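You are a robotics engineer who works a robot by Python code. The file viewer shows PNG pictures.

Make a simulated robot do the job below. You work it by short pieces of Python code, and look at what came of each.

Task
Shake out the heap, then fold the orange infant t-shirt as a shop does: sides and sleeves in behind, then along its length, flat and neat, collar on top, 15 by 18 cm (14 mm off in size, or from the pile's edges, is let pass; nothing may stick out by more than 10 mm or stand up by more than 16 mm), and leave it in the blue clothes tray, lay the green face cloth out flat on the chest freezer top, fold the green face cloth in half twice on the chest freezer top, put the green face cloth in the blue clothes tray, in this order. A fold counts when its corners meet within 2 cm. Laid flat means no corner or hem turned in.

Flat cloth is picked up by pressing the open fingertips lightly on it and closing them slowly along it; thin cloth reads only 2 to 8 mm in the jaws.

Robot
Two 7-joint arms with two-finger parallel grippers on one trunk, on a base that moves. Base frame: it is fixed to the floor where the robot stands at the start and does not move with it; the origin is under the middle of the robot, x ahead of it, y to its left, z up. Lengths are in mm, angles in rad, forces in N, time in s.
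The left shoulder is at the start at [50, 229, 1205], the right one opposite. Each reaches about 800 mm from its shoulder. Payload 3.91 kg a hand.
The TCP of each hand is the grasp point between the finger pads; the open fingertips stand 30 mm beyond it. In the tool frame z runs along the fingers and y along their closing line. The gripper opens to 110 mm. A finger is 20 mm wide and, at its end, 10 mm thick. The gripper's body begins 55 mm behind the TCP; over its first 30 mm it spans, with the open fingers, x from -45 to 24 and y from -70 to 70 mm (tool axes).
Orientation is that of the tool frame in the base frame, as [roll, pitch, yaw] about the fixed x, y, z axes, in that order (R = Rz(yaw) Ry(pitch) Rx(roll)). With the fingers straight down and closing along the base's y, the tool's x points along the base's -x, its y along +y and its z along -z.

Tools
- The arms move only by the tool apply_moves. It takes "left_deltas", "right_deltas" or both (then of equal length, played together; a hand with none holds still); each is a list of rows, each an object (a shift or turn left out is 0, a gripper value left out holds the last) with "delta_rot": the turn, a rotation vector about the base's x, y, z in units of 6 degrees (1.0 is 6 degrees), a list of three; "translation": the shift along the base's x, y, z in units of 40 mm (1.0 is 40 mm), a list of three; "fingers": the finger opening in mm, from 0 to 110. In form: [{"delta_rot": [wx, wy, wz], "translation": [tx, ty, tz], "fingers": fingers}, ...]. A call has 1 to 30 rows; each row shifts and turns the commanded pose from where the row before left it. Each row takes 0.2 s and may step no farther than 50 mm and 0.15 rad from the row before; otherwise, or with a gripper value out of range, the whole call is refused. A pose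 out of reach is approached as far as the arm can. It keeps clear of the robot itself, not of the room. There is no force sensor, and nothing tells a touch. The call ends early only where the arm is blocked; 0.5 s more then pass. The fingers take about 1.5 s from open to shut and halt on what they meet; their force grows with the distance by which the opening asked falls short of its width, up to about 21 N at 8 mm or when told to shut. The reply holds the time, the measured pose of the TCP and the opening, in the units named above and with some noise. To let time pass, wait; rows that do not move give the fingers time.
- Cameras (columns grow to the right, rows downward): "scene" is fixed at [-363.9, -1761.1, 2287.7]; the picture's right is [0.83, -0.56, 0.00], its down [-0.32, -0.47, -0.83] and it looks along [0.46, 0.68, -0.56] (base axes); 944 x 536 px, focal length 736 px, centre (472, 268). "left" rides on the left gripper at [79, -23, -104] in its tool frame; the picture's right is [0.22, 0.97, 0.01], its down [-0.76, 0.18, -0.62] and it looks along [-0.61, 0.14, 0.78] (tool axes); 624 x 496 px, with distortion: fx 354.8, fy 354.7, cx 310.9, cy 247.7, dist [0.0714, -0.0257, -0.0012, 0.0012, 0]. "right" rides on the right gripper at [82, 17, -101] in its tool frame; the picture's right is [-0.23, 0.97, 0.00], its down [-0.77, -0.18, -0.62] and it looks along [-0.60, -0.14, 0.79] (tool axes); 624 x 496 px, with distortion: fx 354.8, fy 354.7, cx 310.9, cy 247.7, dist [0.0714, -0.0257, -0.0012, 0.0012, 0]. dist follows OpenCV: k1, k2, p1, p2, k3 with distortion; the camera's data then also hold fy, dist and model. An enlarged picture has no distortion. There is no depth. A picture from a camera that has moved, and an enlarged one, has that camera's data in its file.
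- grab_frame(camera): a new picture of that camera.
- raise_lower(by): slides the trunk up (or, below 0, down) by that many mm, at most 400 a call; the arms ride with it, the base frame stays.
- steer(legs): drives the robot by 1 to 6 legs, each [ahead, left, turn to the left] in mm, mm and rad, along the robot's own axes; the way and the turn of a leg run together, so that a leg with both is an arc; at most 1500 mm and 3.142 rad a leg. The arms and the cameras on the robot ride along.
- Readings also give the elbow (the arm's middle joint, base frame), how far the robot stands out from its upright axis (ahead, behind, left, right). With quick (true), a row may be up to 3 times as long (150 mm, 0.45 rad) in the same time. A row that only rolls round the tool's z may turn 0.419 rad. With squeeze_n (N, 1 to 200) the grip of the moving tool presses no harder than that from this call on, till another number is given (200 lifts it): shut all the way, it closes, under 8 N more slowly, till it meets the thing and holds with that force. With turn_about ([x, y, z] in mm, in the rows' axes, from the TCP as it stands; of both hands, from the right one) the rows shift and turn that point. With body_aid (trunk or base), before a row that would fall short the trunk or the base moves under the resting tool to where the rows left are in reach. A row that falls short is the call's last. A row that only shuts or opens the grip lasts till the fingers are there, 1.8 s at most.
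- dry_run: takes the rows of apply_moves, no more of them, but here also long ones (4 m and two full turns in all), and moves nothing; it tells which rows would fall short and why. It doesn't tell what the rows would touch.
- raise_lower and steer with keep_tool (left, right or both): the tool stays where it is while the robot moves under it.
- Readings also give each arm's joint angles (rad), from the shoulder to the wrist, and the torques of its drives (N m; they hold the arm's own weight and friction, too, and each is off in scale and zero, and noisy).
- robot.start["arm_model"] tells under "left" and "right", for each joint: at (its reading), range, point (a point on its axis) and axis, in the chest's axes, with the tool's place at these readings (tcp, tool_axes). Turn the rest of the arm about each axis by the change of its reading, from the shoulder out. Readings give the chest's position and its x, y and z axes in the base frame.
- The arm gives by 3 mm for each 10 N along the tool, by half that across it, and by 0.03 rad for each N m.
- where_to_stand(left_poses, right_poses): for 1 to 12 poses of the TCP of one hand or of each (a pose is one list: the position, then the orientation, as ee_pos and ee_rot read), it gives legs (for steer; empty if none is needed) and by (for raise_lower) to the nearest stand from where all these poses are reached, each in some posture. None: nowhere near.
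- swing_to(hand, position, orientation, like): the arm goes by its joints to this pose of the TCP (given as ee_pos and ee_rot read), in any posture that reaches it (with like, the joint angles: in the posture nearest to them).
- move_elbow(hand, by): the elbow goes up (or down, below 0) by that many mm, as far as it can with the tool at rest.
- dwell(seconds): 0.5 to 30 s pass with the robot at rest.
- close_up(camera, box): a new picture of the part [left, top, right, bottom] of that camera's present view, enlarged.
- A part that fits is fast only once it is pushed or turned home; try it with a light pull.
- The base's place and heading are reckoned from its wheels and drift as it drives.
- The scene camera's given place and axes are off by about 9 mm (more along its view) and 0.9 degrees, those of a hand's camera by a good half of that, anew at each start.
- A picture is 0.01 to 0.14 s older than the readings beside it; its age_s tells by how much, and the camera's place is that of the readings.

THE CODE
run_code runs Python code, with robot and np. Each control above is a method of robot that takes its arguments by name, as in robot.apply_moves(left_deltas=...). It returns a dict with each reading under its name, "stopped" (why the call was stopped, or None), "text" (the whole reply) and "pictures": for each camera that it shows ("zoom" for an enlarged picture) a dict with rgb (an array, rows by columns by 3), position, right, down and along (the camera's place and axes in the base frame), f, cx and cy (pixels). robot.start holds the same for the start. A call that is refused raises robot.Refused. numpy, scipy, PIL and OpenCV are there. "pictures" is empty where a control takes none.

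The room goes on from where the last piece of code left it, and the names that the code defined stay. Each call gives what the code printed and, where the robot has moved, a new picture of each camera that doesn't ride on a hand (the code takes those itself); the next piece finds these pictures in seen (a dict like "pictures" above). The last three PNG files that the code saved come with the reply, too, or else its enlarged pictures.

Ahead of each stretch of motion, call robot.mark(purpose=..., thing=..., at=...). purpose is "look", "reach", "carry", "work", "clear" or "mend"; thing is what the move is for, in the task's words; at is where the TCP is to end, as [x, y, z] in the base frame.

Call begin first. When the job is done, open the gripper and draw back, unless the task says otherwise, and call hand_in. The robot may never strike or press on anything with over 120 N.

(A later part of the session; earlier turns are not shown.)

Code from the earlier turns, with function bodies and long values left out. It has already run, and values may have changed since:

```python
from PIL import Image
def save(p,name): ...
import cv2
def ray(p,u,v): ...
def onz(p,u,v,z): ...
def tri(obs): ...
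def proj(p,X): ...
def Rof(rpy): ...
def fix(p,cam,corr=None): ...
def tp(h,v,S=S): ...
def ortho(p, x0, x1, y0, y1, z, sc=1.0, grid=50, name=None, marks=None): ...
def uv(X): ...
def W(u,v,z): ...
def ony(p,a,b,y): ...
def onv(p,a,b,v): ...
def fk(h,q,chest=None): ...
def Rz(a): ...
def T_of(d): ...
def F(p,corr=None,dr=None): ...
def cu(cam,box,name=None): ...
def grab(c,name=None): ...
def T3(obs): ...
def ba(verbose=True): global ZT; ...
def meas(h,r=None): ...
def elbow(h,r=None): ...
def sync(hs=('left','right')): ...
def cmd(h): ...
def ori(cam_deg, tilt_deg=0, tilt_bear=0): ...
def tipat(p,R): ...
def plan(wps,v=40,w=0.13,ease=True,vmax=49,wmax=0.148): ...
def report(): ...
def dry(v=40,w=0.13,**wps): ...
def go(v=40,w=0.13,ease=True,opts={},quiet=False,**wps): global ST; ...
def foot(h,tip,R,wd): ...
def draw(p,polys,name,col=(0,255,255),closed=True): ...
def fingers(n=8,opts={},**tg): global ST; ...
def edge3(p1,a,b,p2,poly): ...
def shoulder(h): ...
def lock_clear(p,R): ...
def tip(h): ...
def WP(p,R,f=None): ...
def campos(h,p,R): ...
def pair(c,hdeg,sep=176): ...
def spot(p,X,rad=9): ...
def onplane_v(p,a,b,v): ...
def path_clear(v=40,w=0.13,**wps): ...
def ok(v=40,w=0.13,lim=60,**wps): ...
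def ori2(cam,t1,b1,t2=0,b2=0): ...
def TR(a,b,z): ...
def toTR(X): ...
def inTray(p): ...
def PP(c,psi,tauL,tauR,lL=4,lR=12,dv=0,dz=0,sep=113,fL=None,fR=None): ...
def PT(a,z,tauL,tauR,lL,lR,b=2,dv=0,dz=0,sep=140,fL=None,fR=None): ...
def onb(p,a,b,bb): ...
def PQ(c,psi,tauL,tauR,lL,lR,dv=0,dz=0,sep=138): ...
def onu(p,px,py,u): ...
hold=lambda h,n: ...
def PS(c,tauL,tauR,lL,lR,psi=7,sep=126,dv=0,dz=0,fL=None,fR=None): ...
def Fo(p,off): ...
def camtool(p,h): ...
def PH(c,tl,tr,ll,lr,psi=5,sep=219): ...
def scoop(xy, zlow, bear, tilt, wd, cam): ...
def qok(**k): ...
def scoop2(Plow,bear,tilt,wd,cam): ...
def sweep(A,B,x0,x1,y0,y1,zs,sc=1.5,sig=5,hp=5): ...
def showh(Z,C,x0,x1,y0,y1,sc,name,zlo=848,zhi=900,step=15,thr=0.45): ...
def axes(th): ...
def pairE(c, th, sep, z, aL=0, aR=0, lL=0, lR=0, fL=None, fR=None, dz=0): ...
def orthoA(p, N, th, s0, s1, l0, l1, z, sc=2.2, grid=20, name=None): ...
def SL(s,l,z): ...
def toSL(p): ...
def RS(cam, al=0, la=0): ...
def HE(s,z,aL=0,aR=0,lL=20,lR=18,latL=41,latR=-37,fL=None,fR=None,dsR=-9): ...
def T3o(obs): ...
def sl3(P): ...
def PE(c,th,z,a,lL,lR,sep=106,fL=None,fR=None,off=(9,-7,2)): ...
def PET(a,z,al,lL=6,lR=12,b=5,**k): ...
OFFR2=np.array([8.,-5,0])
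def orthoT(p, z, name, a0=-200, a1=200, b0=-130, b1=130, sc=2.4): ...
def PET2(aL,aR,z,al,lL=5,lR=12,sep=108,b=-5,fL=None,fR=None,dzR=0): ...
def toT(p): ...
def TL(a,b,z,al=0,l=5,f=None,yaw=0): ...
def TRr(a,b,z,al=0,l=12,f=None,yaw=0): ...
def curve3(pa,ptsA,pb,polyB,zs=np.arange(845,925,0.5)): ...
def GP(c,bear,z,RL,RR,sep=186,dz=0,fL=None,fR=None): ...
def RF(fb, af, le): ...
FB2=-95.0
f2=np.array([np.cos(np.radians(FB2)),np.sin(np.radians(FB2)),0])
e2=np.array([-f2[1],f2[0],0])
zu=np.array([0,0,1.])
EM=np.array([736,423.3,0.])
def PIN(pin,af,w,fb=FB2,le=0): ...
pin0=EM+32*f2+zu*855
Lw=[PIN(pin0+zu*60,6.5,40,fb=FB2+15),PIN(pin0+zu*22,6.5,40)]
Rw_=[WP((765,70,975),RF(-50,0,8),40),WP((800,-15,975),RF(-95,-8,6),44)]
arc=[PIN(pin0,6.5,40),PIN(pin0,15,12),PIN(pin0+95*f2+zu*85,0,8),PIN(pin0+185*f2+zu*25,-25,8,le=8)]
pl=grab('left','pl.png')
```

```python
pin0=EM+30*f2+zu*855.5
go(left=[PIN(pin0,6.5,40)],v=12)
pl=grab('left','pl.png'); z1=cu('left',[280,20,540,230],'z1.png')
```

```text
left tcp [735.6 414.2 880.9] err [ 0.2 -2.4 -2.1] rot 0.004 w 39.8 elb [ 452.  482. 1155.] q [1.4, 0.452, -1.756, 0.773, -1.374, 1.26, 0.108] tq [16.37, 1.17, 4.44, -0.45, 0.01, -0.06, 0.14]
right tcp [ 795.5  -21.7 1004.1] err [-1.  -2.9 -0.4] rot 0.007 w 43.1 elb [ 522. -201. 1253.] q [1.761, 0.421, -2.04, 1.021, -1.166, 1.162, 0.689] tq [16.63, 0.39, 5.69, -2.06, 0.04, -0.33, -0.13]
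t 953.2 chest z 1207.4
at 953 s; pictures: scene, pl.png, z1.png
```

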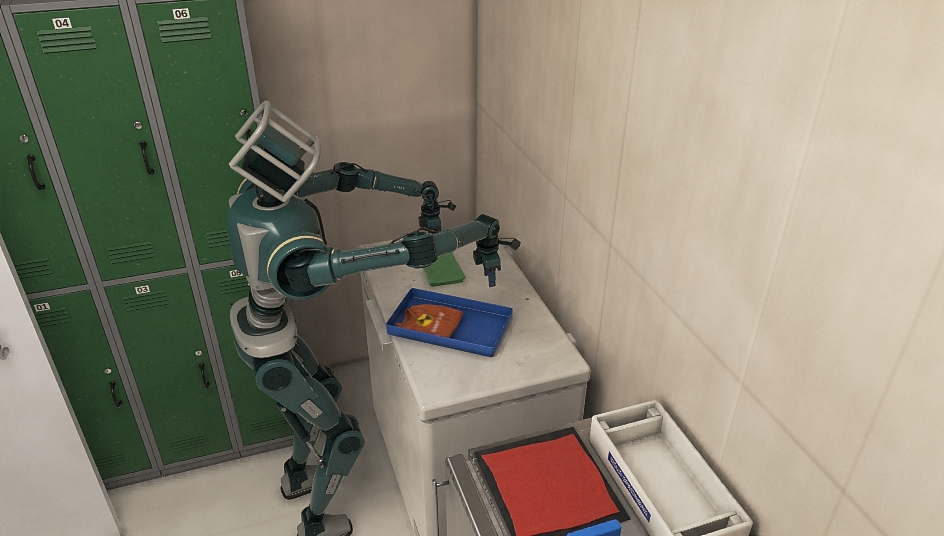

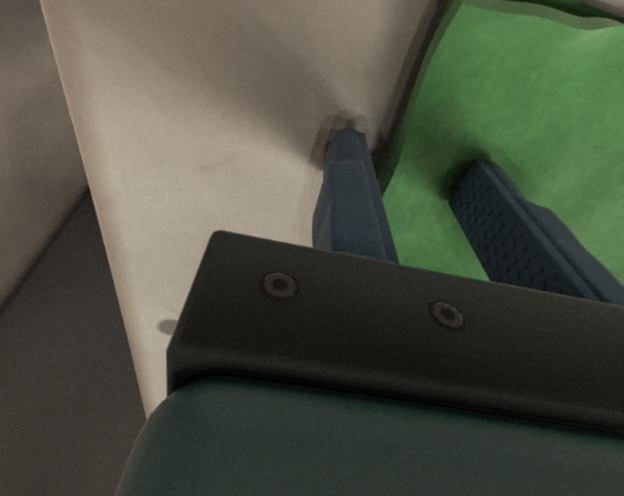

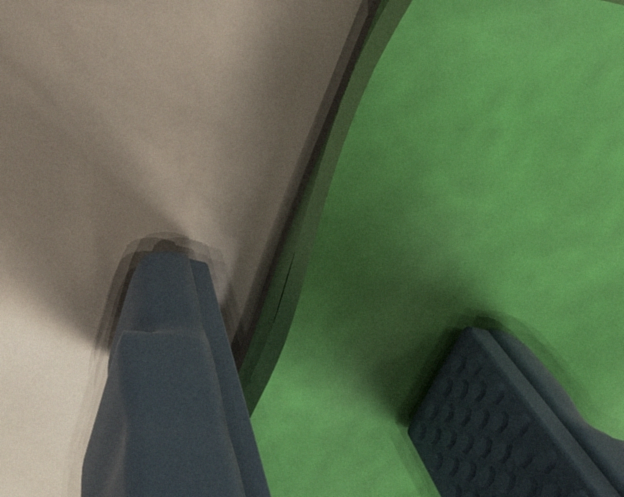

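```python
robot.mark(purpose='work',thing='green face cloth',at=W(*PIN(pin0,13,8)[0]).tolist())
pin1=pin0-zu*1.5
go(left=[PIN(pin1,6.5,38),PIN(pin1,7.5,30),PIN(pin1,9.5,21)],v=1.3,ease=False)
pl=grab('left','pl.png'); z1=cu('left',[280,20,540,230],'z1.png')
```

```text
left tcp [735.4 406.5 880.8] err [ 0.7 -2.1 -1.1] rot 0.006 w 20.7 elb [ 451.  481. 1152.] q [1.388, 0.45, -1.731, 0.763, -1.344, 1.264, 0.087] tq [15.37, 0.74, 4.21, -0.55, 0.15, -0.11, 0.16]
right tcp [ 795.6  -21.8 1004.1] err [-0.9 -2.9 -0.4] rot 0.007 w 43.1 elb [ 522. -201. 1253.] q [1.761, 0.421, -2.04, 1.021, -1.164, 1.162, 0.689] tq [16.26, -0.16, 5.67, -2.13, 0.05, -0.31, -0.13]
t 954.9 chest z 1207.4
at 955 s; pictures: scene, pl.png, z1.png
```

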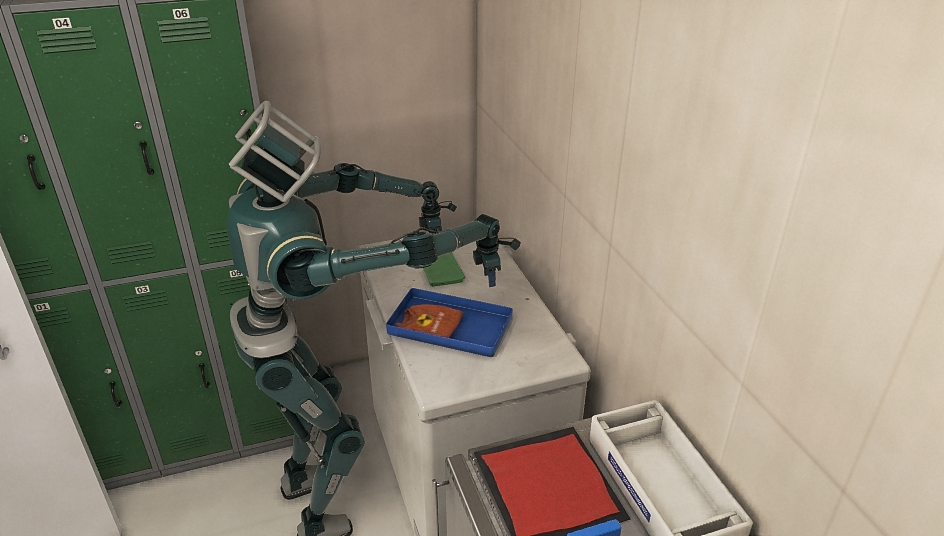

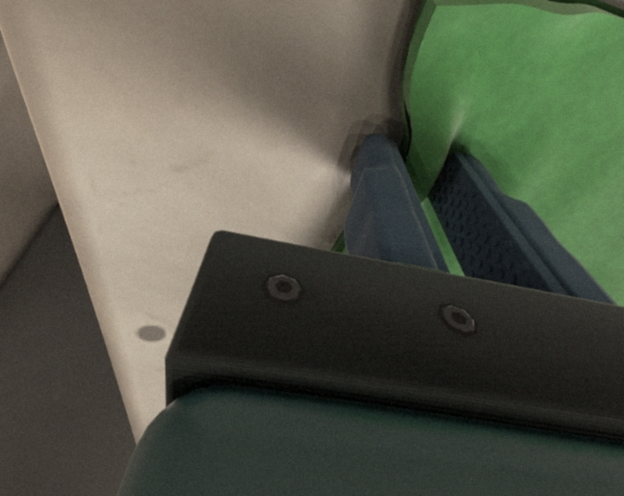

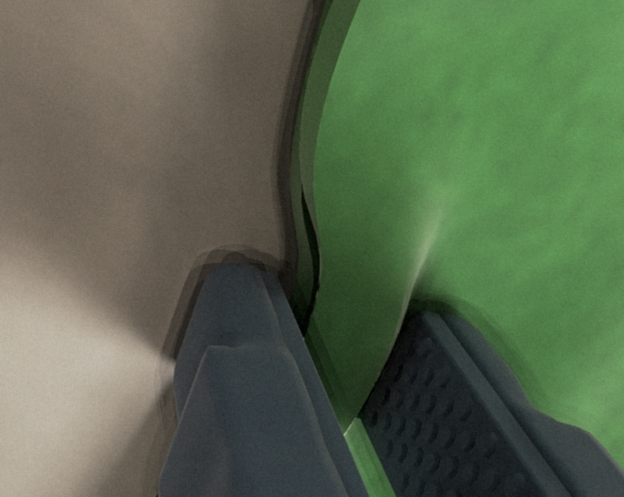

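```python
wpa=PIN(pin1,11,13); wpb=PIN(pin1,12,7)
go(left=[wpa,(wpb[0],wpb[1],5),(wpb[0],wpb[1],0)],v=1.3,ease=False,quiet=True)
fingers(2,left=0)
pl0=grab('left','pl0.png')
```

```text
left tcp [734.7 401.5 881.3] err [ 0.4 -1.6 -1.3] rot 0.008 w 10.3 elb [ 451.  481. 1149.] q [1.377, 0.452, -1.71, 0.754, -1.316, 1.269, 0.068] tq [15.77, 0.23, 4.1, -0.4, 0.1, 0.05, 0.13]
right tcp [ 795.6  -21.8 1004.2] err [-0.9 -2.9 -0.3] rot 0.007 w 43.1 elb [ 522. -201. 1253.] q [1.761, 0.421, -2.04, 1.021, -1.164, 1.162, 0.689] tq [16.23, -0.07, 5.68, -2.1, 0.05, -0.34, -0.12]
t 956.7 chest z 1207.4
at 957 s; pictures: scene, pl0.png
```

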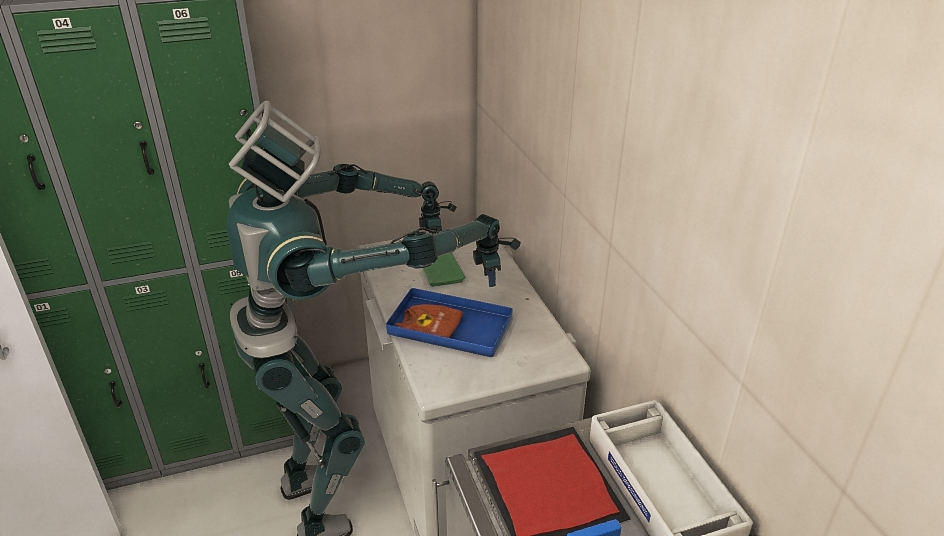

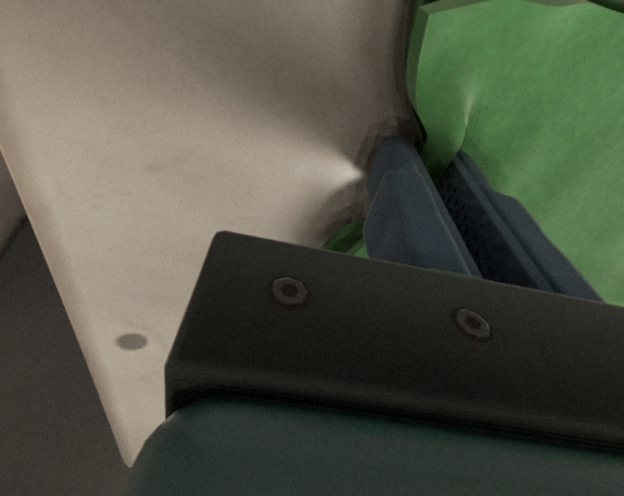

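```python
RM=np.array([717.5,177.5,849.])
def AR(x,h,af,le=0,w=None,y=0,yaw=0): return WP(RM-x*f2+y*e2+zu*h,RF(FB2+yaw,af,le),w)
print((tip('left')-RM)@(-f2),(tip('left')-RM)@e2,tip('left')[2]-849)
A1=[AR(203,32,14,y=-1.5),AR(168,66,9,y=-1),AR(125,86,-3,2),AR(95,78,-15,4)]
A2=[AR(65,54,-28,7),AR(45,38,-35,8)]
print(qok(left=A1+A2+[AR(30,27,-35,8),AR(-15,36,-35,8)]))
robot.mark(purpose='work',thing='green face cloth',at=W(*AR(32,27,-35,8)[0]).tolist())
go(left=A1,v=14,w=0.08)
pl=grab('left','pl.png'); pr=grab('right','pr.png'); b=cu('scene',[400,225,500,300],'b.png')
```

```text
219.900554634351 -2.9932796526771424 4.272309082137667
(True, 'locker clearance 84; 11 rows: every row is in reach ')
left tcp [724.  262.8 954.2] err [ 0.9 -1.7 -1.7] rot 0.004 w 10.6 elb [ 486.  401. 1220.] q [1.637, 0.169, -1.958, 1.082, -1.581, 1.395, 0.742] tq [16.92, 0.75, 4.97, -1.65, -0.42, 0.05, 0.19]
right tcp [ 795.7  -21.7 1004.1] err [-0.8 -2.8 -0.4] rot 0.007 w 43.1 elb [ 522. -201. 1253.] q [1.761, 0.421, -2.04, 1.021, -1.166, 1.162, 0.689] tq [16.18, 0.17, 5.74, -2.08, 0.06, -0.33, -0.14]
t 960.0 chest z 1207.5
at 960 s; pictures: scene, pl.png, pr.png, b.png
```

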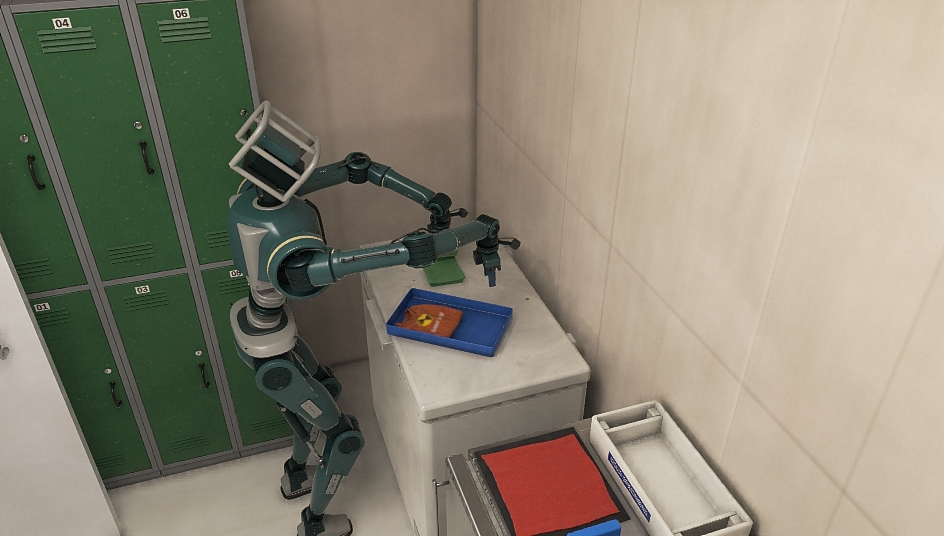

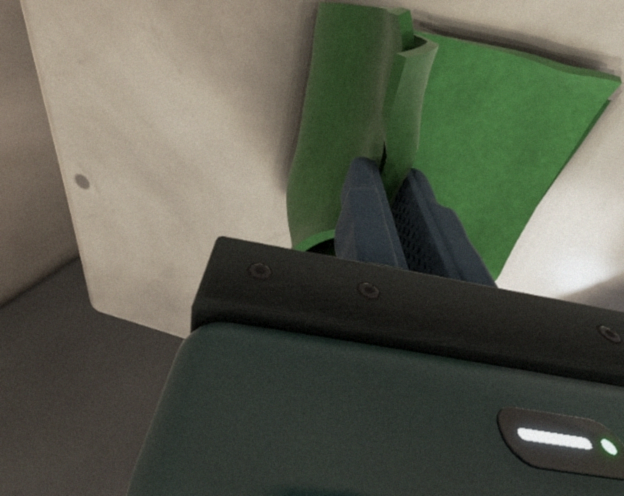

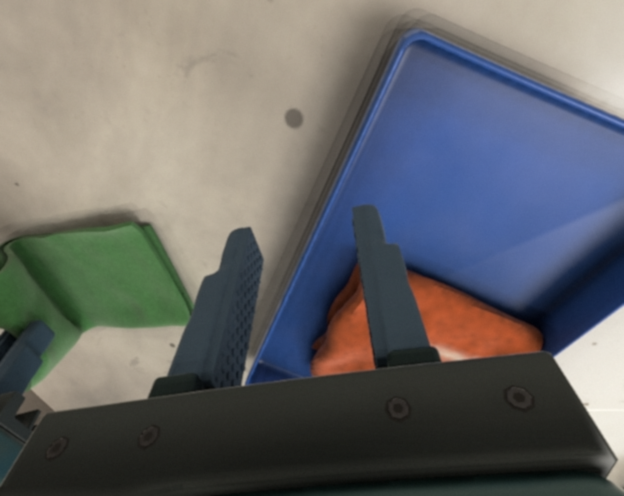

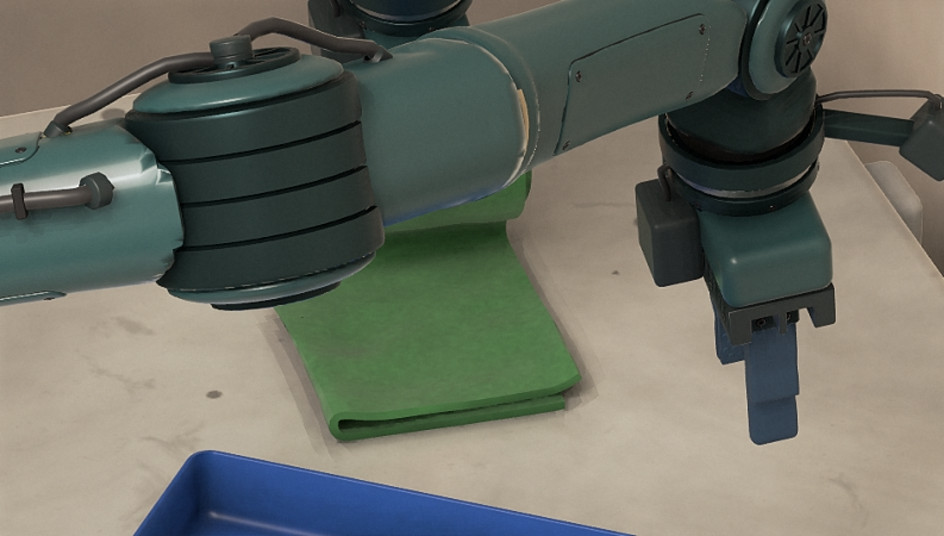

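```python
z1=cu('left',[270,0,480,170],'z1.png'); z2=cu('right',[0,200,210,400],'z2.png')
def XY(p): return np.array([(p-RM)@(-f2),(p-RM)@e2,p[2]-849]).round(1)
for px in [(318,5),(295,150),(289,210),(620,78),(440,38)]: print(px,XY(onz(F(pl),*px,863)))
```

```text
(318, 5) [154.   54.2  14. ]
(295, 150) [149.6 -19.8  14. ]
(289, 210) [144.6 -61.7  14. ]
(620, 78) [ 9.8 59.  14. ]
(440, 38) [91.4 55.6 14. ]
at 960 s; pictures: z1.png, z2.png
```

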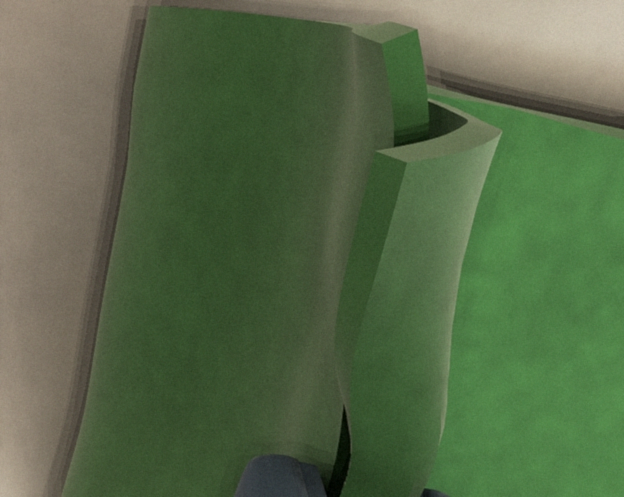

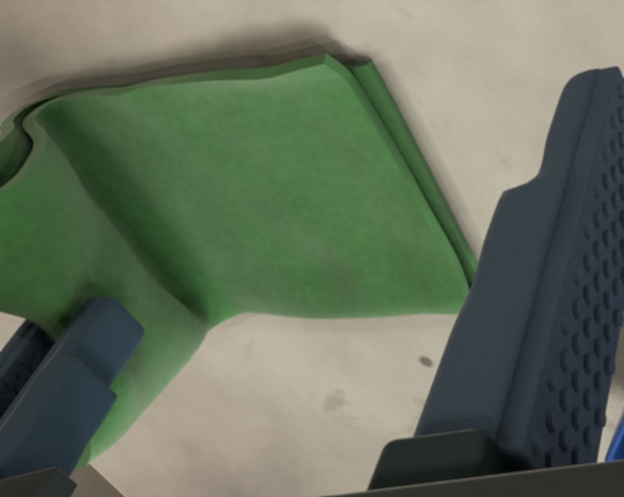

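```python
go(left=[AR(68,57,-27,6),AR(48,41,-35,8)],v=10,w=0.08)
pl=grab('left','pl.png'); pr=grab('right','pr.png'); b=cu('scene',[415,240,485,295],'b.png')
```

```text
left tcp [717.1 206.6 911.7] err [ 0.8 -2.  -2.6] rot 0.003 w 10.6 elb [ 489.  296. 1185.] q [1.531, -0.173, -2.128, 0.85, -1.74, 1.511, 0.906] tq [15.94, -0.25, 3.43, -2.32, -0.64, 0.43, 0.14]
right tcp [ 795.7  -21.7 1004.1] err [-0.8 -2.8 -0.4] rot 0.007 w 43.1 elb [ 522. -201. 1253.] q [1.761, 0.421, -2.04, 1.021, -1.166, 1.162, 0.689] tq [16.2, 0.12, 5.66, -2.11, 0.04, -0.32, -0.13]
t 962.3 chest z 1207.5
at 962 s; pictures: scene, pl.png, pr.png, b.png
```

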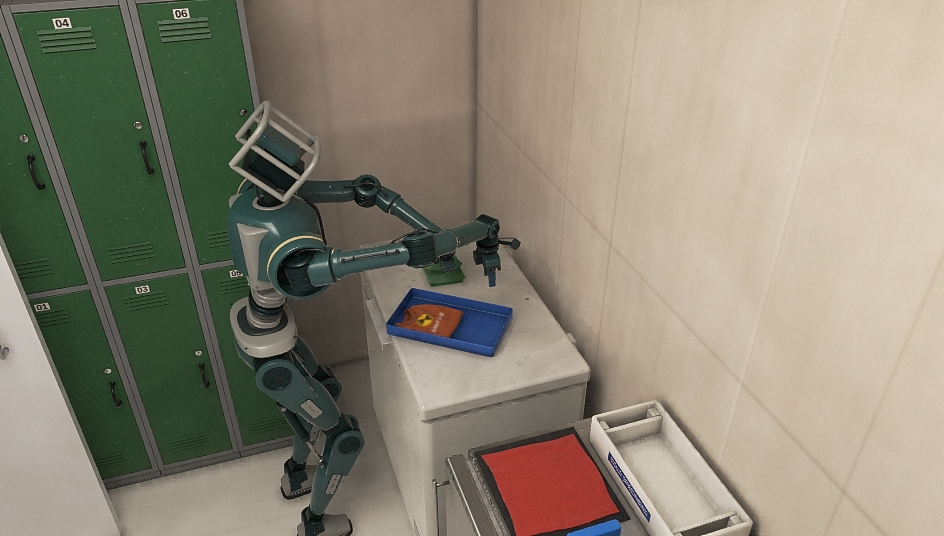

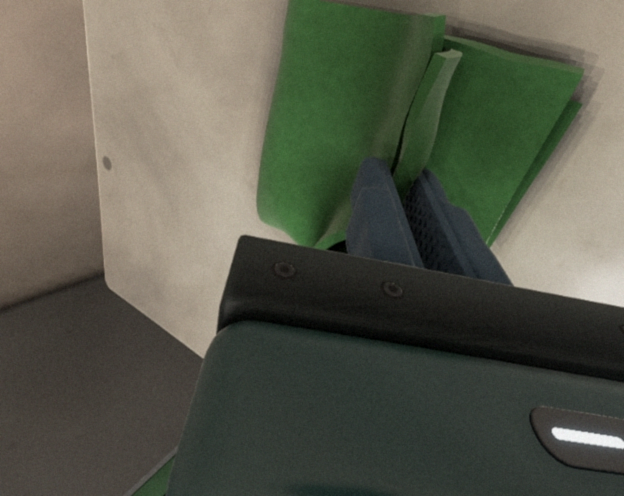

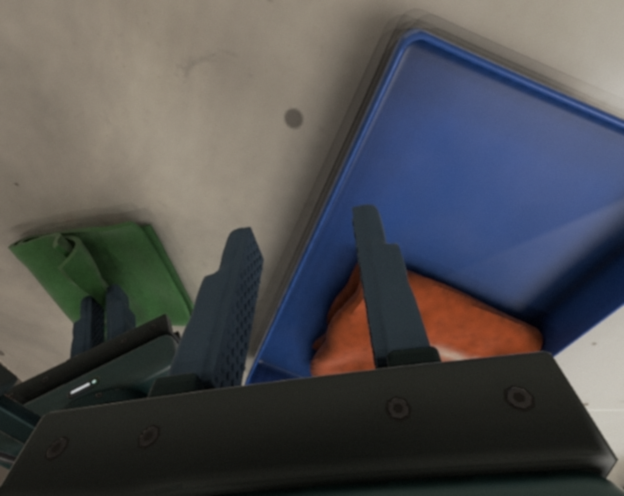

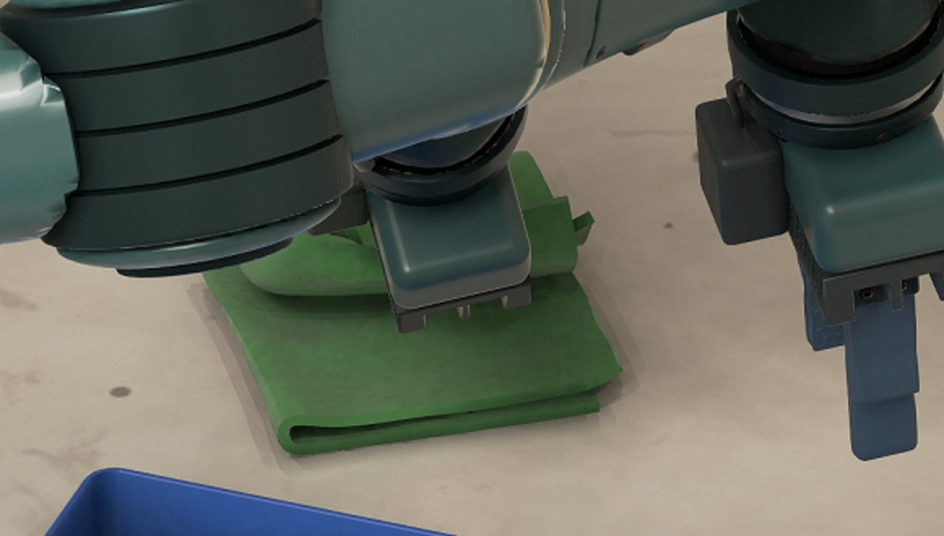

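```python
z1=cu('left',[270,0,600,180],'z1.png'); z2=cu('right',[0,205,200,345],'z2.png'); z3=cu('scene',[440,250,470,287],'z3.png')
for z in (864,872):
    print(z,[XY(onz(F(pl),*px,z)) for px in [(291,3),(275,80),(262,160),(259,210)]])
print('L2',XY(onz(F(pl),583,71,867)),'L1',XY(onz(F(pl),581,102,856)))
```

```text
864 [array([137.9,  53.4,  15. ]), array([138.4,  17.9,  15. ]), array([136.1, -27.6,  15. ]), array([130.2, -59.9,  15. ])]
872 [array([131.8,  53.1,  23. ]), array([132.3,  19.2,  23. ]), array([130.1, -24.2,  23. ]), array([124.4, -55. ,  23. ])]
L2 [ 5.9 58.3 18. ] L1 [ 0.8 49.6  7. ]
at 962 s; pictures: z1.png, z2.png, z3.png
```

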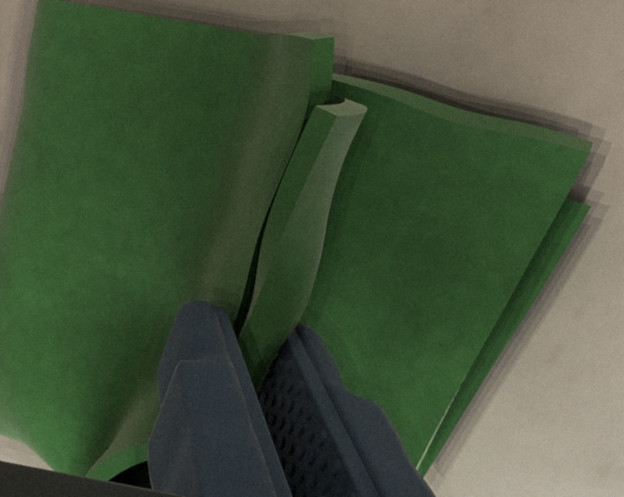

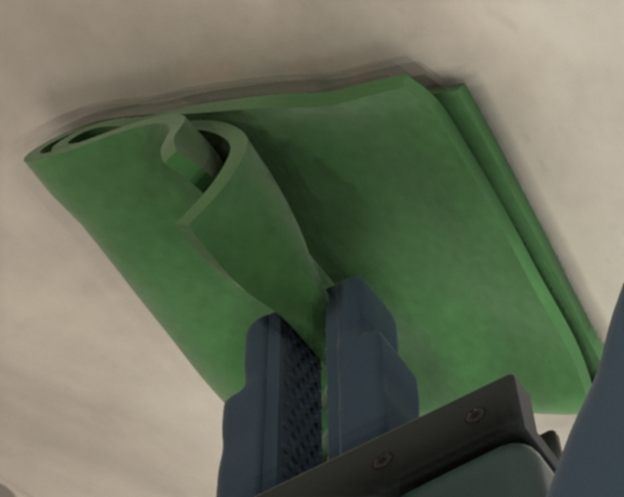

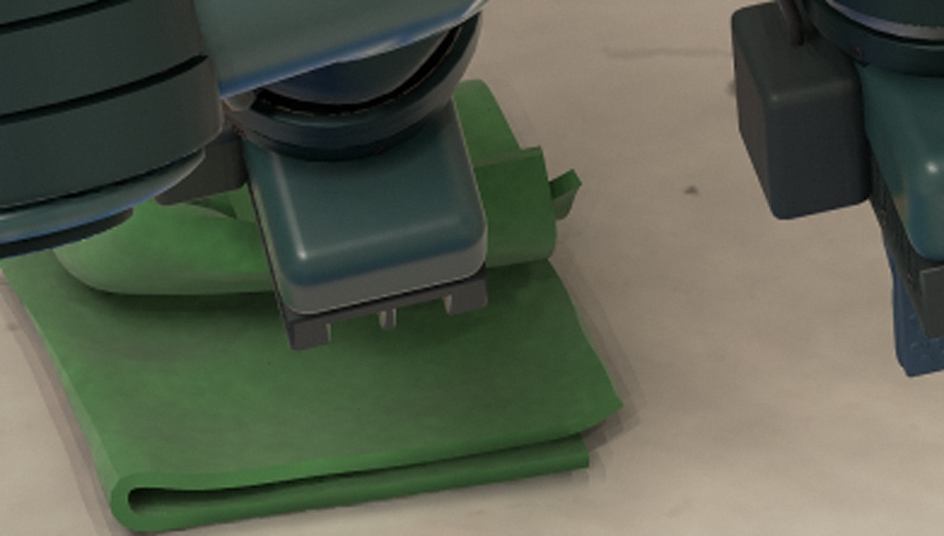

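```python
def tt(n,o):
    p,r=T3o(o); print(n,XY(p),r); return p
tt('L2 corner',[('l',z1,590,143),('r',z2,404,76),('s',z3,620,402)])
tt('L1 corner',[('l',z1,587,207),('r',z2,464,86),('s',z3,588,452)])
tt('L2 l+s',[('l',z1,590,143),('s',z3,620,402)])
tt('L4 hem',[('l',z1,320,39),('r',z2,168,157),('s',z3,577,176)])
tt('L4 hem l+s',[('l',z1,320,39),('s',z3,577,176)])
tt('L3 hem',[('l',z1,325,110),('r',z2,183,225),('s',z3,541,149)])
tt('L3 hem l+s',[('l',z1,325,110),('s',z3,541,149)])
tt('fold',[('l',z1,38,2),('r',z2,26,158)])
# side view on the plane of the open edge, from the right camera
def sidev(p,y,name,x0=-30,x1=150,h0=-5,h1=70,sc=5):
    xs=x1-np.arange(int((x1-x0)*sc))/sc; hs=h1-np.arange(int((h1-h0)*sc))/sc
    HH,XX=np.meshgrid(hs,xs,indexing='ij'); P=RM[None]-XX.ravel()[:,None]*f2+y*e2+HH.ravel()[:,None]*zu
    uv=proj(p,P).astype(np.float32); im=np.ascontiguousarray(cv2.remap(p['rgb'],uv[:,0].reshape(HH.shape),uv[:,1].reshape(HH.shape),cv2.INTER_CUBIC))
    for x in range(int(np.ceil(x0/10)*10),x1,10):
        c=int((x1-x)*sc); cv2.line(im,(c,0),(c,12),(255,255,255),1); cv2.putText(im,str(x),(c+2,24),0,0.35,(255,255,255),1)
    for h in range(0,h1,10):
        r=int((h1-h)*sc); cv2.line(im,(0,r),(12,r),(255,255,255),1); cv2.putText(im,str(h),(14,r),0,0.35,(255,255,255),1)
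    Image.fromarray(im).save(name)
sidev(Fo(z2,OFFR2),58,'sv.png')
```

```text
L2 corner [ 4.8 59.9 15.1] [1.7, 2.8, 2.6]
L1 corner [-1.5 50.3  5.6] [2.3, 4.1, 3.5]
L2 l+s [ 5.9 60.2 16.8] [1.5, 1.5]
L4 hem [51.1 61.1 49.6] [1.2, 2.2, 2.1]
L4 hem l+s [50.9 61.  51.9] [1.1, 1.1]
L3 hem [40.5 50.2 65.2] [1.0, 2.9, 2.3]
L3 hem l+s [40.7 50.4 67.7] [0.7, 0.7]
fold [132.   54.1  24. ] [0.8, 0.8]
at 962 s; pictures: sv.png
```

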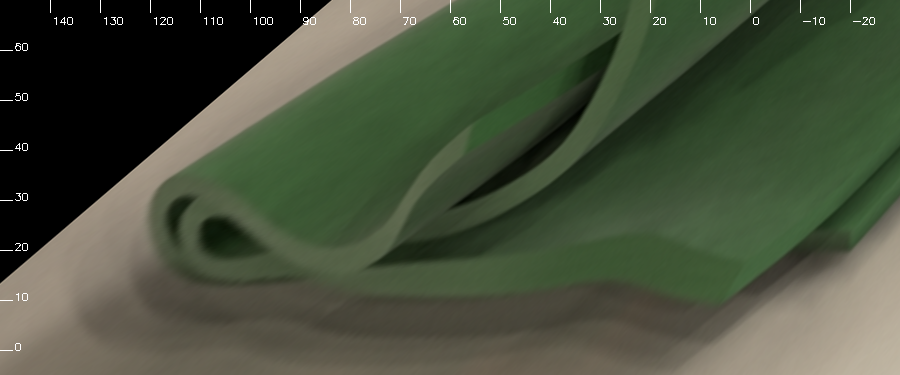

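```python
z2=cu('right',[2,215,102,290],'z2.png'); z1=cu('left',[380,0,490,90],'z1.png'); z4=cu('left',[240,150,400,270],'z4.png')
print(XY(F(z1)['position']),XY(Fo(z2,OFFR2)['position']),XY(F(z3)['position']))
```

```text
[  4.7  46.4 189.1] [-225.8  164.6  255.7] [-2013.5  -417.8  1437. ]
at 962 s; pictures: z2.png, z1.png, z4.png
```

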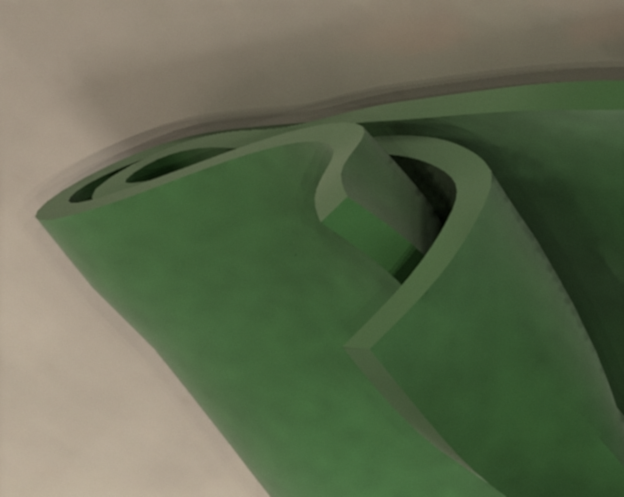

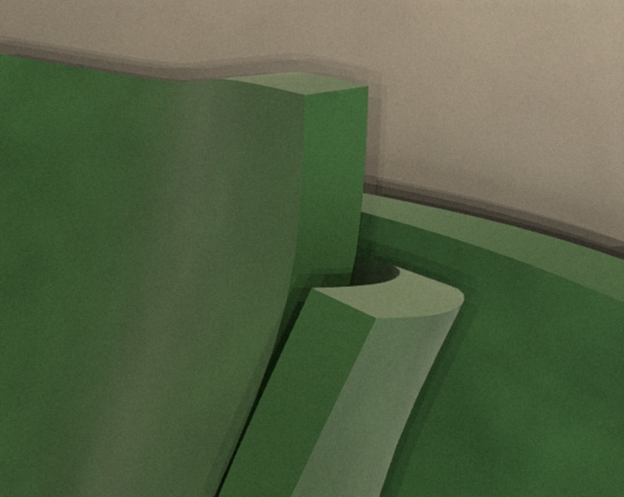

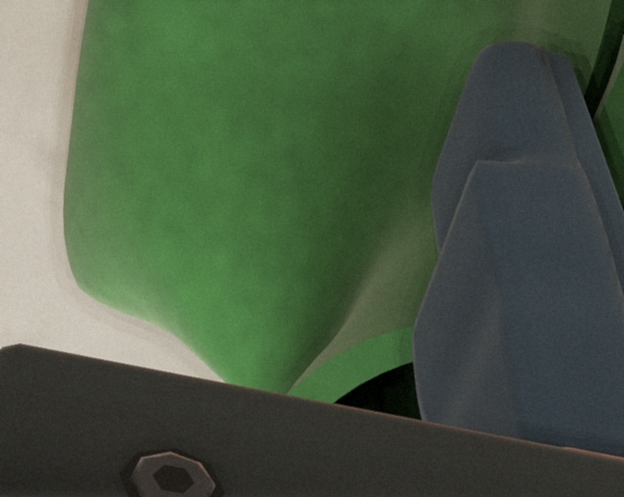

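```python
def ray(p,px,py):
    a=onz(p,px,py,800.); o=np.array(p['position']); d=a-o; return o,d/np.linalg.norm(d)
def XYf(p): return np.array([(p-RM)@(-f2),(p-RM)@e2,p[2]-849])
h4=T3([(z1,336,90),(z3,577,176)])[0]; h3=T3([(z1,345,303),(z3,541,149)])[0]; print(XY(h4),XY(h3))
q=Fo(z2,OFFR2); sh=[]
for P,px in ((h4,(333,208)),(h3,(358,347))):
    o,d=ray(q,*px); r=(P-o)-((P-o)@d)*d; sh.append(r); print('miss',r.round(1))
q=dict(q); q['position']=q['position']+np.mean(sh,0)
def ony(px,py,y):
    o,d=ray(q,px,py); t=(y-(o-RM)@e2)/(d@e2); return XYf(o+t*d)
L4=[(52,212,54.5),(120,197,55.5),(180,175,56.5),(240,155,57.5),(300,135,58.5),(335,132,59.5),(345,150,60),(330,180,60.7),(333,208,61)]
L3=[(380,143,55),(430,150,54.5),(465,170,54),(472,200,53),(445,245,52),(405,295,51),(358,347,50.4)]
for nm,Ls in (('L4',L4),('L3',L3)):
    P=np.array([ony(*a) for a in Ls]); s=np.r_[0,np.cumsum(np.linalg.norm(np.diff(P,axis=0),axis=1))]
    print(nm); print(np.c_[P,s,P[:,0]-(s[-1]-s)].round(1))
for px in [(100,192),(150,160),(200,143),(260,133),(340,122),(450,104),(560,94)]: print('L2/inner',ony(*px,56).round(1),ony(*px,59).round(1))
```

```text
Traceback (most recent call last):
  File "code2", line 12, in onz
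    o,d=ray(p,u,v); return o+d*(z-o[2])/d[2]
        ~~~^^^^^^^
  File "code423", line 2, in ray
    a=onz(p,px,py,800.); o=np.array(p['position']); d=a-o; return o,d/np.linalg.norm(d)
  File "code2", line 12, in onz
    o,d=ray(p,u,v); return o+d*(z-o[2])/d[2]
        ~~~^^^^^^^
  File "code423", line 2, in ray
    a=onz(p,px,py,800.); o=np.array(p['position']); d=a-o; return o,d/np.linalg.norm(d)
RecursionError: maximum recursion depth exceeded
at 962 s; pictures: none, as the robot has not moved
```

```python
import linecache
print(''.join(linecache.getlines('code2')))
import re
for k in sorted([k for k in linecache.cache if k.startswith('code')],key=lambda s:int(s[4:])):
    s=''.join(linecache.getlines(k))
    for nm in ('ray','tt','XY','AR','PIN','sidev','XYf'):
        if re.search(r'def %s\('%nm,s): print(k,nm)
```

```text
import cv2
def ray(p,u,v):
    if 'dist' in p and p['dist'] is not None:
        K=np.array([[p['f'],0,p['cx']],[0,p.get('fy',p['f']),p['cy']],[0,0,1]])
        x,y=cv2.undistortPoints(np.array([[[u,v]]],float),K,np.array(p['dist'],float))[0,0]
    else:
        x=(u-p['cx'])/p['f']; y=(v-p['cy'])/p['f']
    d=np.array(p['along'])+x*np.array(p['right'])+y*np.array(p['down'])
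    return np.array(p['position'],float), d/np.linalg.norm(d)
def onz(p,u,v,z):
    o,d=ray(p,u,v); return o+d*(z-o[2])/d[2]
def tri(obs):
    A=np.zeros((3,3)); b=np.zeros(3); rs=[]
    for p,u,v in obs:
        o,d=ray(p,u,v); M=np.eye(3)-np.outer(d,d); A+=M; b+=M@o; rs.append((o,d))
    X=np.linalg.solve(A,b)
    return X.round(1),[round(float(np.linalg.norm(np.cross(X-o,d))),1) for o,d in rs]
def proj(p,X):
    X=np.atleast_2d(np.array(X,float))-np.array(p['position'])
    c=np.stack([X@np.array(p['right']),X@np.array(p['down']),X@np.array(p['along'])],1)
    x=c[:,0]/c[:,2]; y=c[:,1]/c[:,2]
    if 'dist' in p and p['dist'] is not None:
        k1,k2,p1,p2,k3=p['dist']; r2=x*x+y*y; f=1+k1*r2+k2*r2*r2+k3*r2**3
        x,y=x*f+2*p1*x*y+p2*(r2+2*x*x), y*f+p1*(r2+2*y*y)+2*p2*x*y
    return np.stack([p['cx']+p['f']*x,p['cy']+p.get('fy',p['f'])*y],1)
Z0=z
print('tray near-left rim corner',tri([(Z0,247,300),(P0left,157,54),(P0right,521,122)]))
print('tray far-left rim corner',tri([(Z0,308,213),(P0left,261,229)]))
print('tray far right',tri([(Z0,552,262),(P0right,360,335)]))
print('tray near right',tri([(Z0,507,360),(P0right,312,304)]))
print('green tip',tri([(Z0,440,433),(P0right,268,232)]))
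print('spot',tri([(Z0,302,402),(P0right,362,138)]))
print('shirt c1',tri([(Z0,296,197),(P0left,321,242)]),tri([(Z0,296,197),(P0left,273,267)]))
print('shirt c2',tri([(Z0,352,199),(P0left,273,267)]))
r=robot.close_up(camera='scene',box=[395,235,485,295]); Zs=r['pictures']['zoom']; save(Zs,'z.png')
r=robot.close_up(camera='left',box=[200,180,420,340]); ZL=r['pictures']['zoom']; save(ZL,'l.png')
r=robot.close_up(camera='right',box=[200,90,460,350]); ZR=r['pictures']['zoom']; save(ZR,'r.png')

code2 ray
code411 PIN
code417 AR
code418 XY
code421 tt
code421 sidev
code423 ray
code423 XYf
at 962 s; pictures: none, as the robot has not moved
```

```python
exec(''.join(linecache.getlines('code2')[1:9]))
h4=T3([(z1,336,90),(z3,577,176)])[0]; h3=T3([(z1,345,303),(z3,541,149)])[0]; print(XY(h4),XY(h3))
qq_=Fo(z2,OFFR2); sh_=[]
for P_,px in ((h4,(333,208)),(h3,(358,347))):
    o_,d_=ray(qq_,*px); r_=(P_-o_)-((P_-o_)@d_)*d_; sh_.append(r_); print('miss',r_.round(1))
qq_=dict(qq_); qq_['position']=qq_['position']+np.mean(sh_,0)
def ony_(px,py,y):
    o,d=ray(qq_,px,py); t=(y-(o-RM)@e2)/(d@e2); return XYf(o+t*d)
E4=[(52,212,54.5),(120,197,55.5),(180,175,56.5),(240,155,57.5),(300,135,58.5),(335,132,59.5),(345,150,60),(330,180,60.7),(333,208,61)]
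E3=[(380,143,55),(430,150,54.5),(465,170,54),(472,200,53),(445,245,52),(405,295,51),(358,347,50.4)]
for nm,Ls in (('L4',E4),('L3',E3)):
    P_=np.array([ony_(*a) for a in Ls]); s_=np.r_[0,np.cumsum(np.linalg.norm(np.diff(P_,axis=0),axis=1))]
    print(nm); print(np.c_[P_,s_,P_[:,0]-(s_[-1]-s_)].round(1))
for px in [(100,192),(150,160),(200,143),(260,133),(340,122),(450,104),(560,94)]: print('L2/inner',ony_(*px,56).round(1),ony_(*px,59).round(1))
```

```text
Traceback (most recent call last):
  File "code425", line 2, in <module>
    h4=T3([(z1,336,90),(z3,577,176)])[0]; h3=T3([(z1,345,303),(z3,541,149)])[0]; print(XY(h4),XY(h3))
       ~~^^^^^^^^^^^^^^^^^^^^^^^^^^^^
  File "code11", line 38, in T3
    def T3(obs): return tri([(F(p),a,b) for p,a,b in obs])
                        ~~~^^^^^^^^^^^^^^^^^^^^^^^^^^^^^^^
  File "code2", line 16, in tri
    o,d=ray(p,u,v); M=np.eye(3)-np.outer(d,d); A+=M; b+=M@o; rs.append((o,d))
    ^^^
TypeError: cannot unpack non-iterable NoneType object
at 962 s; pictures: none, as the robot has not moved
```

```python
def ray(p,u,v):
    if 'dist' in p and p['dist'] is not None:
        K=np.array([[p['f'],0,p['cx']],[0,p.get('fy',p['f']),p['cy']],[0,0,1]])
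        x,y=cv2.undistortPoints(np.array([[[u,v]]],float),K,np.array(p['dist'],float))[0,0]
    else:
        x=(u-p['cx'])/p['f']; y=(v-p['cy'])/p['f']
    d=np.array(p['along'])+x*np.array(p['right'])+y*np.array(p['down'])
    return np.array(p['position'],float), d/np.linalg.norm(d)
h4=T3([(z1,336,90),(z3,577,176)])[0]; h3=T3([(z1,345,303),(z3,541,149)])[0]; print(XY(h4),XY(h3))
qq_=Fo(z2,OFFR2); sh_=[]
for P_,px in ((h4,(333,208)),(h3,(358,347))):
    o_,d_=ray(qq_,*px); r_=(P_-o_)-((P_-o_)@d_)*d_; sh_.append(r_); print('miss',r_.round(1))
qq_=dict(qq_); qq_['position']=qq_['position']+np.mean(sh_,0)
def ony_(px,py,y):
    o,d=ray(qq_,px,py); t=(y-(o-RM)@e2)/(d@e2); return XYf(o+t*d)
E4=[(52,212,54.5),(120,197,55.5),(180,175,56.5),(240,155,57.5),(300,135,58.5),(335,132,59.5),(345,150,60),(330,180,60.7),(333,208,61)]
E3=[(380,143,55),(430,150,54.5),(465,170,54),(472,200,53),(445,245,52),(405,295,51),(358,347,50.4)]
for nm,Ls in (('L4',E4),('L3',E3)):
    P_=np.array([ony_(*a) for a in Ls]); s_=np.r_[0,np.cumsum(np.linalg.norm(np.diff(P_,axis=0),axis=1))]
    print(nm); print(np.c_[P_,s_,P_[:,0]-(s_[-1]-s_)].round(1))
for px in [(100,192),(150,160),(200,143),(260,133),(340,122),(450,104),(560,94)]: print('L2/inner',ony_(*px,56).round(1),ony_(*px,59).round(1))
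```

```text
[50.3 61.  52.2] [40.3 50.4 67.9]
miss [-0.1  2.5  3.4]
miss [0.5 2.8 3.8]
L4
[[128.5  54.5  29.6   0.   38.9]
 [115.   55.5  29.5  13.5  38.9]
 [105.9  56.5  26.9  23.   39.4]
 [ 96.2  57.5  25.   33.   39.6]
 [ 86.5  58.5  23.1  42.9  39.8]
 [ 77.   59.5  25.8  52.9  40.3]
 [ 67.9  60.   33.1  64.5  42.8]
 [ 60.4  60.7  43.1  77.1  47.8]
 [ 51.3  61.   51.8  89.6  51.3]]
L3
[[76.4 55.  21.4  0.  10.5]
 [65.1 54.5 24.6 11.8 11. ]
 [53.7 54.  31.1 24.9 12.7]
 [47.  53.  38.1 34.7 15.8]
 [43.4 52.  47.8 45.1 22.6]
 [41.4 51.  57.8 55.4 30.9]
 [39.5 50.4 68.2 65.9 39.5]]
L2/inner [119.8  56.   28.2] [110.4  59.   34.6]
L2/inner [119.8  56.   19.5] [110.3  59.   26.1]
L2/inner [114.2  56.   15.8] [104.8  59.   22.6]
L2/inner [103.7  56.   15. ] [94.6 59.  21.8]
L2/inner [89.1 56.  14.8] [80.5 59.  21.6]
L2/inner [70.5 56.  13.5] [62.4 59.  20.3]
L2/inner [50. 56. 15.] [42.5 59.  21.7]
at 962 s; pictures: none, as the robot has not moved
```

```python
back=[AR(70,58,-26,6),AR(100,77,-13,3),AR(135,82,0,0,y=-1),AR(175,58,9,0,y=-2),AR(205,28,13,0,y=-2.5),AR(220,6,12,0,y=-3)]
pre=[AR(215,30,8,0,40),AR(120,45,0,0,40),AR(12,25,-6.5,0,40),AR(12,4,-6.5,0,40)]
for af,le in ((20,4),(25,6),(30,8)):
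    fw=[AR(45,32,-14,0,0),AR(122,86,3,2),AR(180,57,af-5,le),AR(217,34,af,le),AR(257,38,af,le)]
    print(af,le,qok(left=back+pre+fw),[lock_clear(*w[:2]) for w in fw[-2:]])
```

```text
20 4 (True, 'locker clearance 76; 24 rows: every row is in reach ') [(77, 575), (77, 588)]
25 6 (True, 'locker clearance 73; 25 rows: every row is in reach ') [(74, 576), (75, 590)]
30 8 (True, 'locker clearance 71; 25 rows: every row is in reach ') [(72, 578), (74, 593)]
at 962 s; pictures: scene
```

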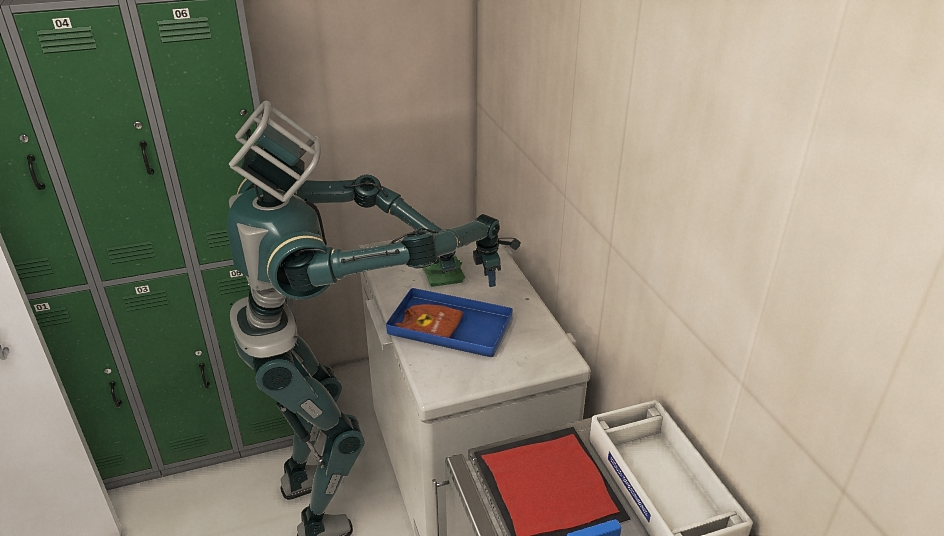

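```python
robot.mark(purpose='mend',thing='green face cloth',at=W(*back[-1][0]).tolist())
go(left=back,v=[14,16,16,16,14,10],w=0.1)
pl=grab('left','pl.png'); b=cu('scene',[415,240,485,295],'b.png')
```

```text
left tcp [735.5 400.7 883.9] err [ 1.2 -2.4 -0.4] rot 0.005 w 10.3 elb [ 452.  480. 1151.] q [1.384, 0.449, -1.719, 0.745, -1.297, 1.271, 0.051] tq [14.76, 1.27, 3.49, -0.35, -0.1, -0.04, 0.13]
right tcp [ 795.5  -21.9 1004.2] err [-1.  -3.  -0.3] rot 0.007 w 43.1 elb [ 522. -201. 1253.] q [1.759, 0.421, -2.04, 1.021, -1.166, 1.162, 0.689] tq [16.09, -0.24, 5.65, -2.14, 0.05, -0.32, -0.13]
t 966.4 chest z 1207.5
at 966 s; pictures: scene, pl.png, b.png
```

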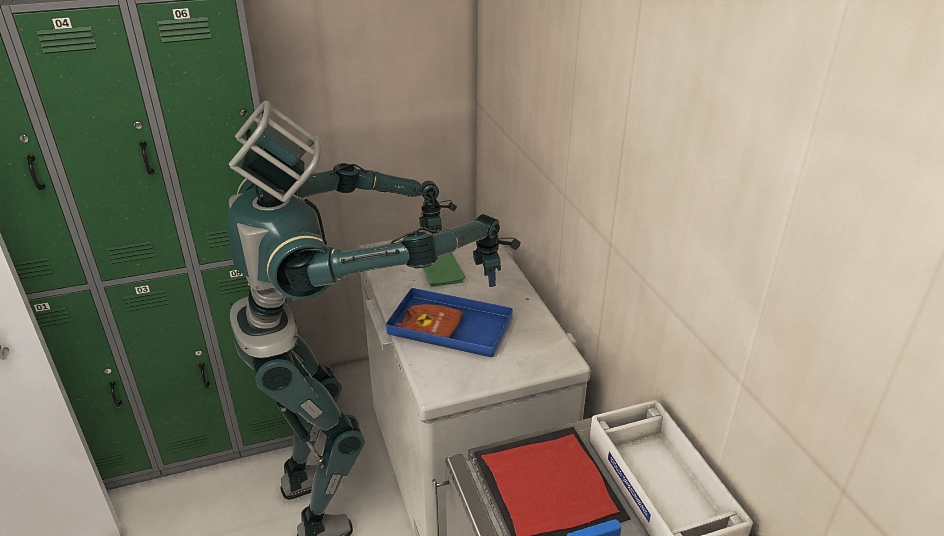

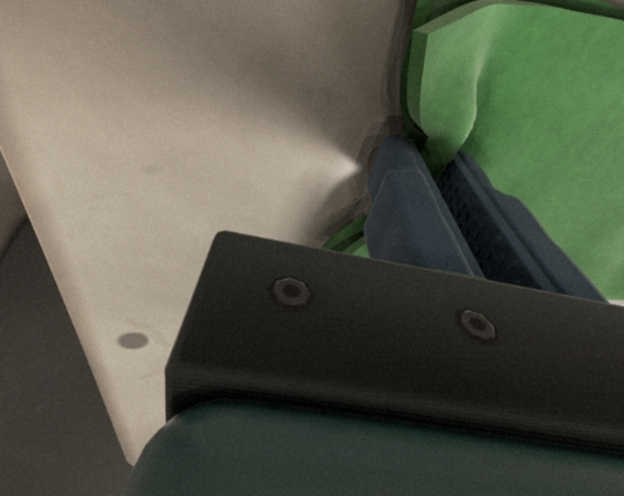

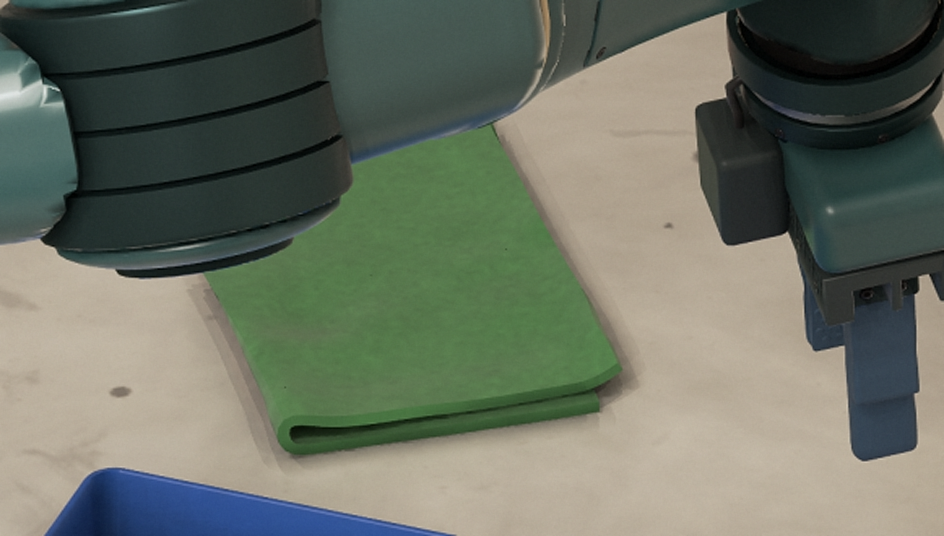

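```python
pin2=pin0+zu*1.0
robot.mark(purpose='clear',thing='green face cloth',at=W(*AR(190,62,5,0,42)[0]).tolist())
wa=PIN(pin2,12,10)
go(left=[(wa[0],wa[1],12),PIN(pin2,9.5,24),PIN(pin2,6.5,44),PIN(pin2+zu*20,6.5,44),AR(195,62,5,0,42)],v=[2,2.5,2.8,12,25],ease=False)
pl=grab('left','pl.png'); z1=cu('left',[150,20,450,260],'z1.png')
```

```text
left tcp [735.6 372.5 939. ] err [ 0.9 -1.8 -1.9] rot 0.004 w 42.0 elb [ 457.  480. 1189.] q [1.518, 0.445, -1.775, 0.932, -1.389, 1.339, 0.279] tq [16.89, -0.35, 5.44, -1.24, 0.04, -0.02, 0.05]
right tcp [ 795.5  -21.8 1004.2] err [-1.  -3.  -0.3] rot 0.007 w 43.1 elb [ 522. -201. 1253.] q [1.761, 0.421, -2.04, 1.021, -1.166, 1.162, 0.689] tq [16.34, -0.09, 5.68, -2.05, 0.05, -0.33, -0.13]
t 969.4 chest z 1207.5
at 969 s; pictures: scene, pl.png, z1.png
```

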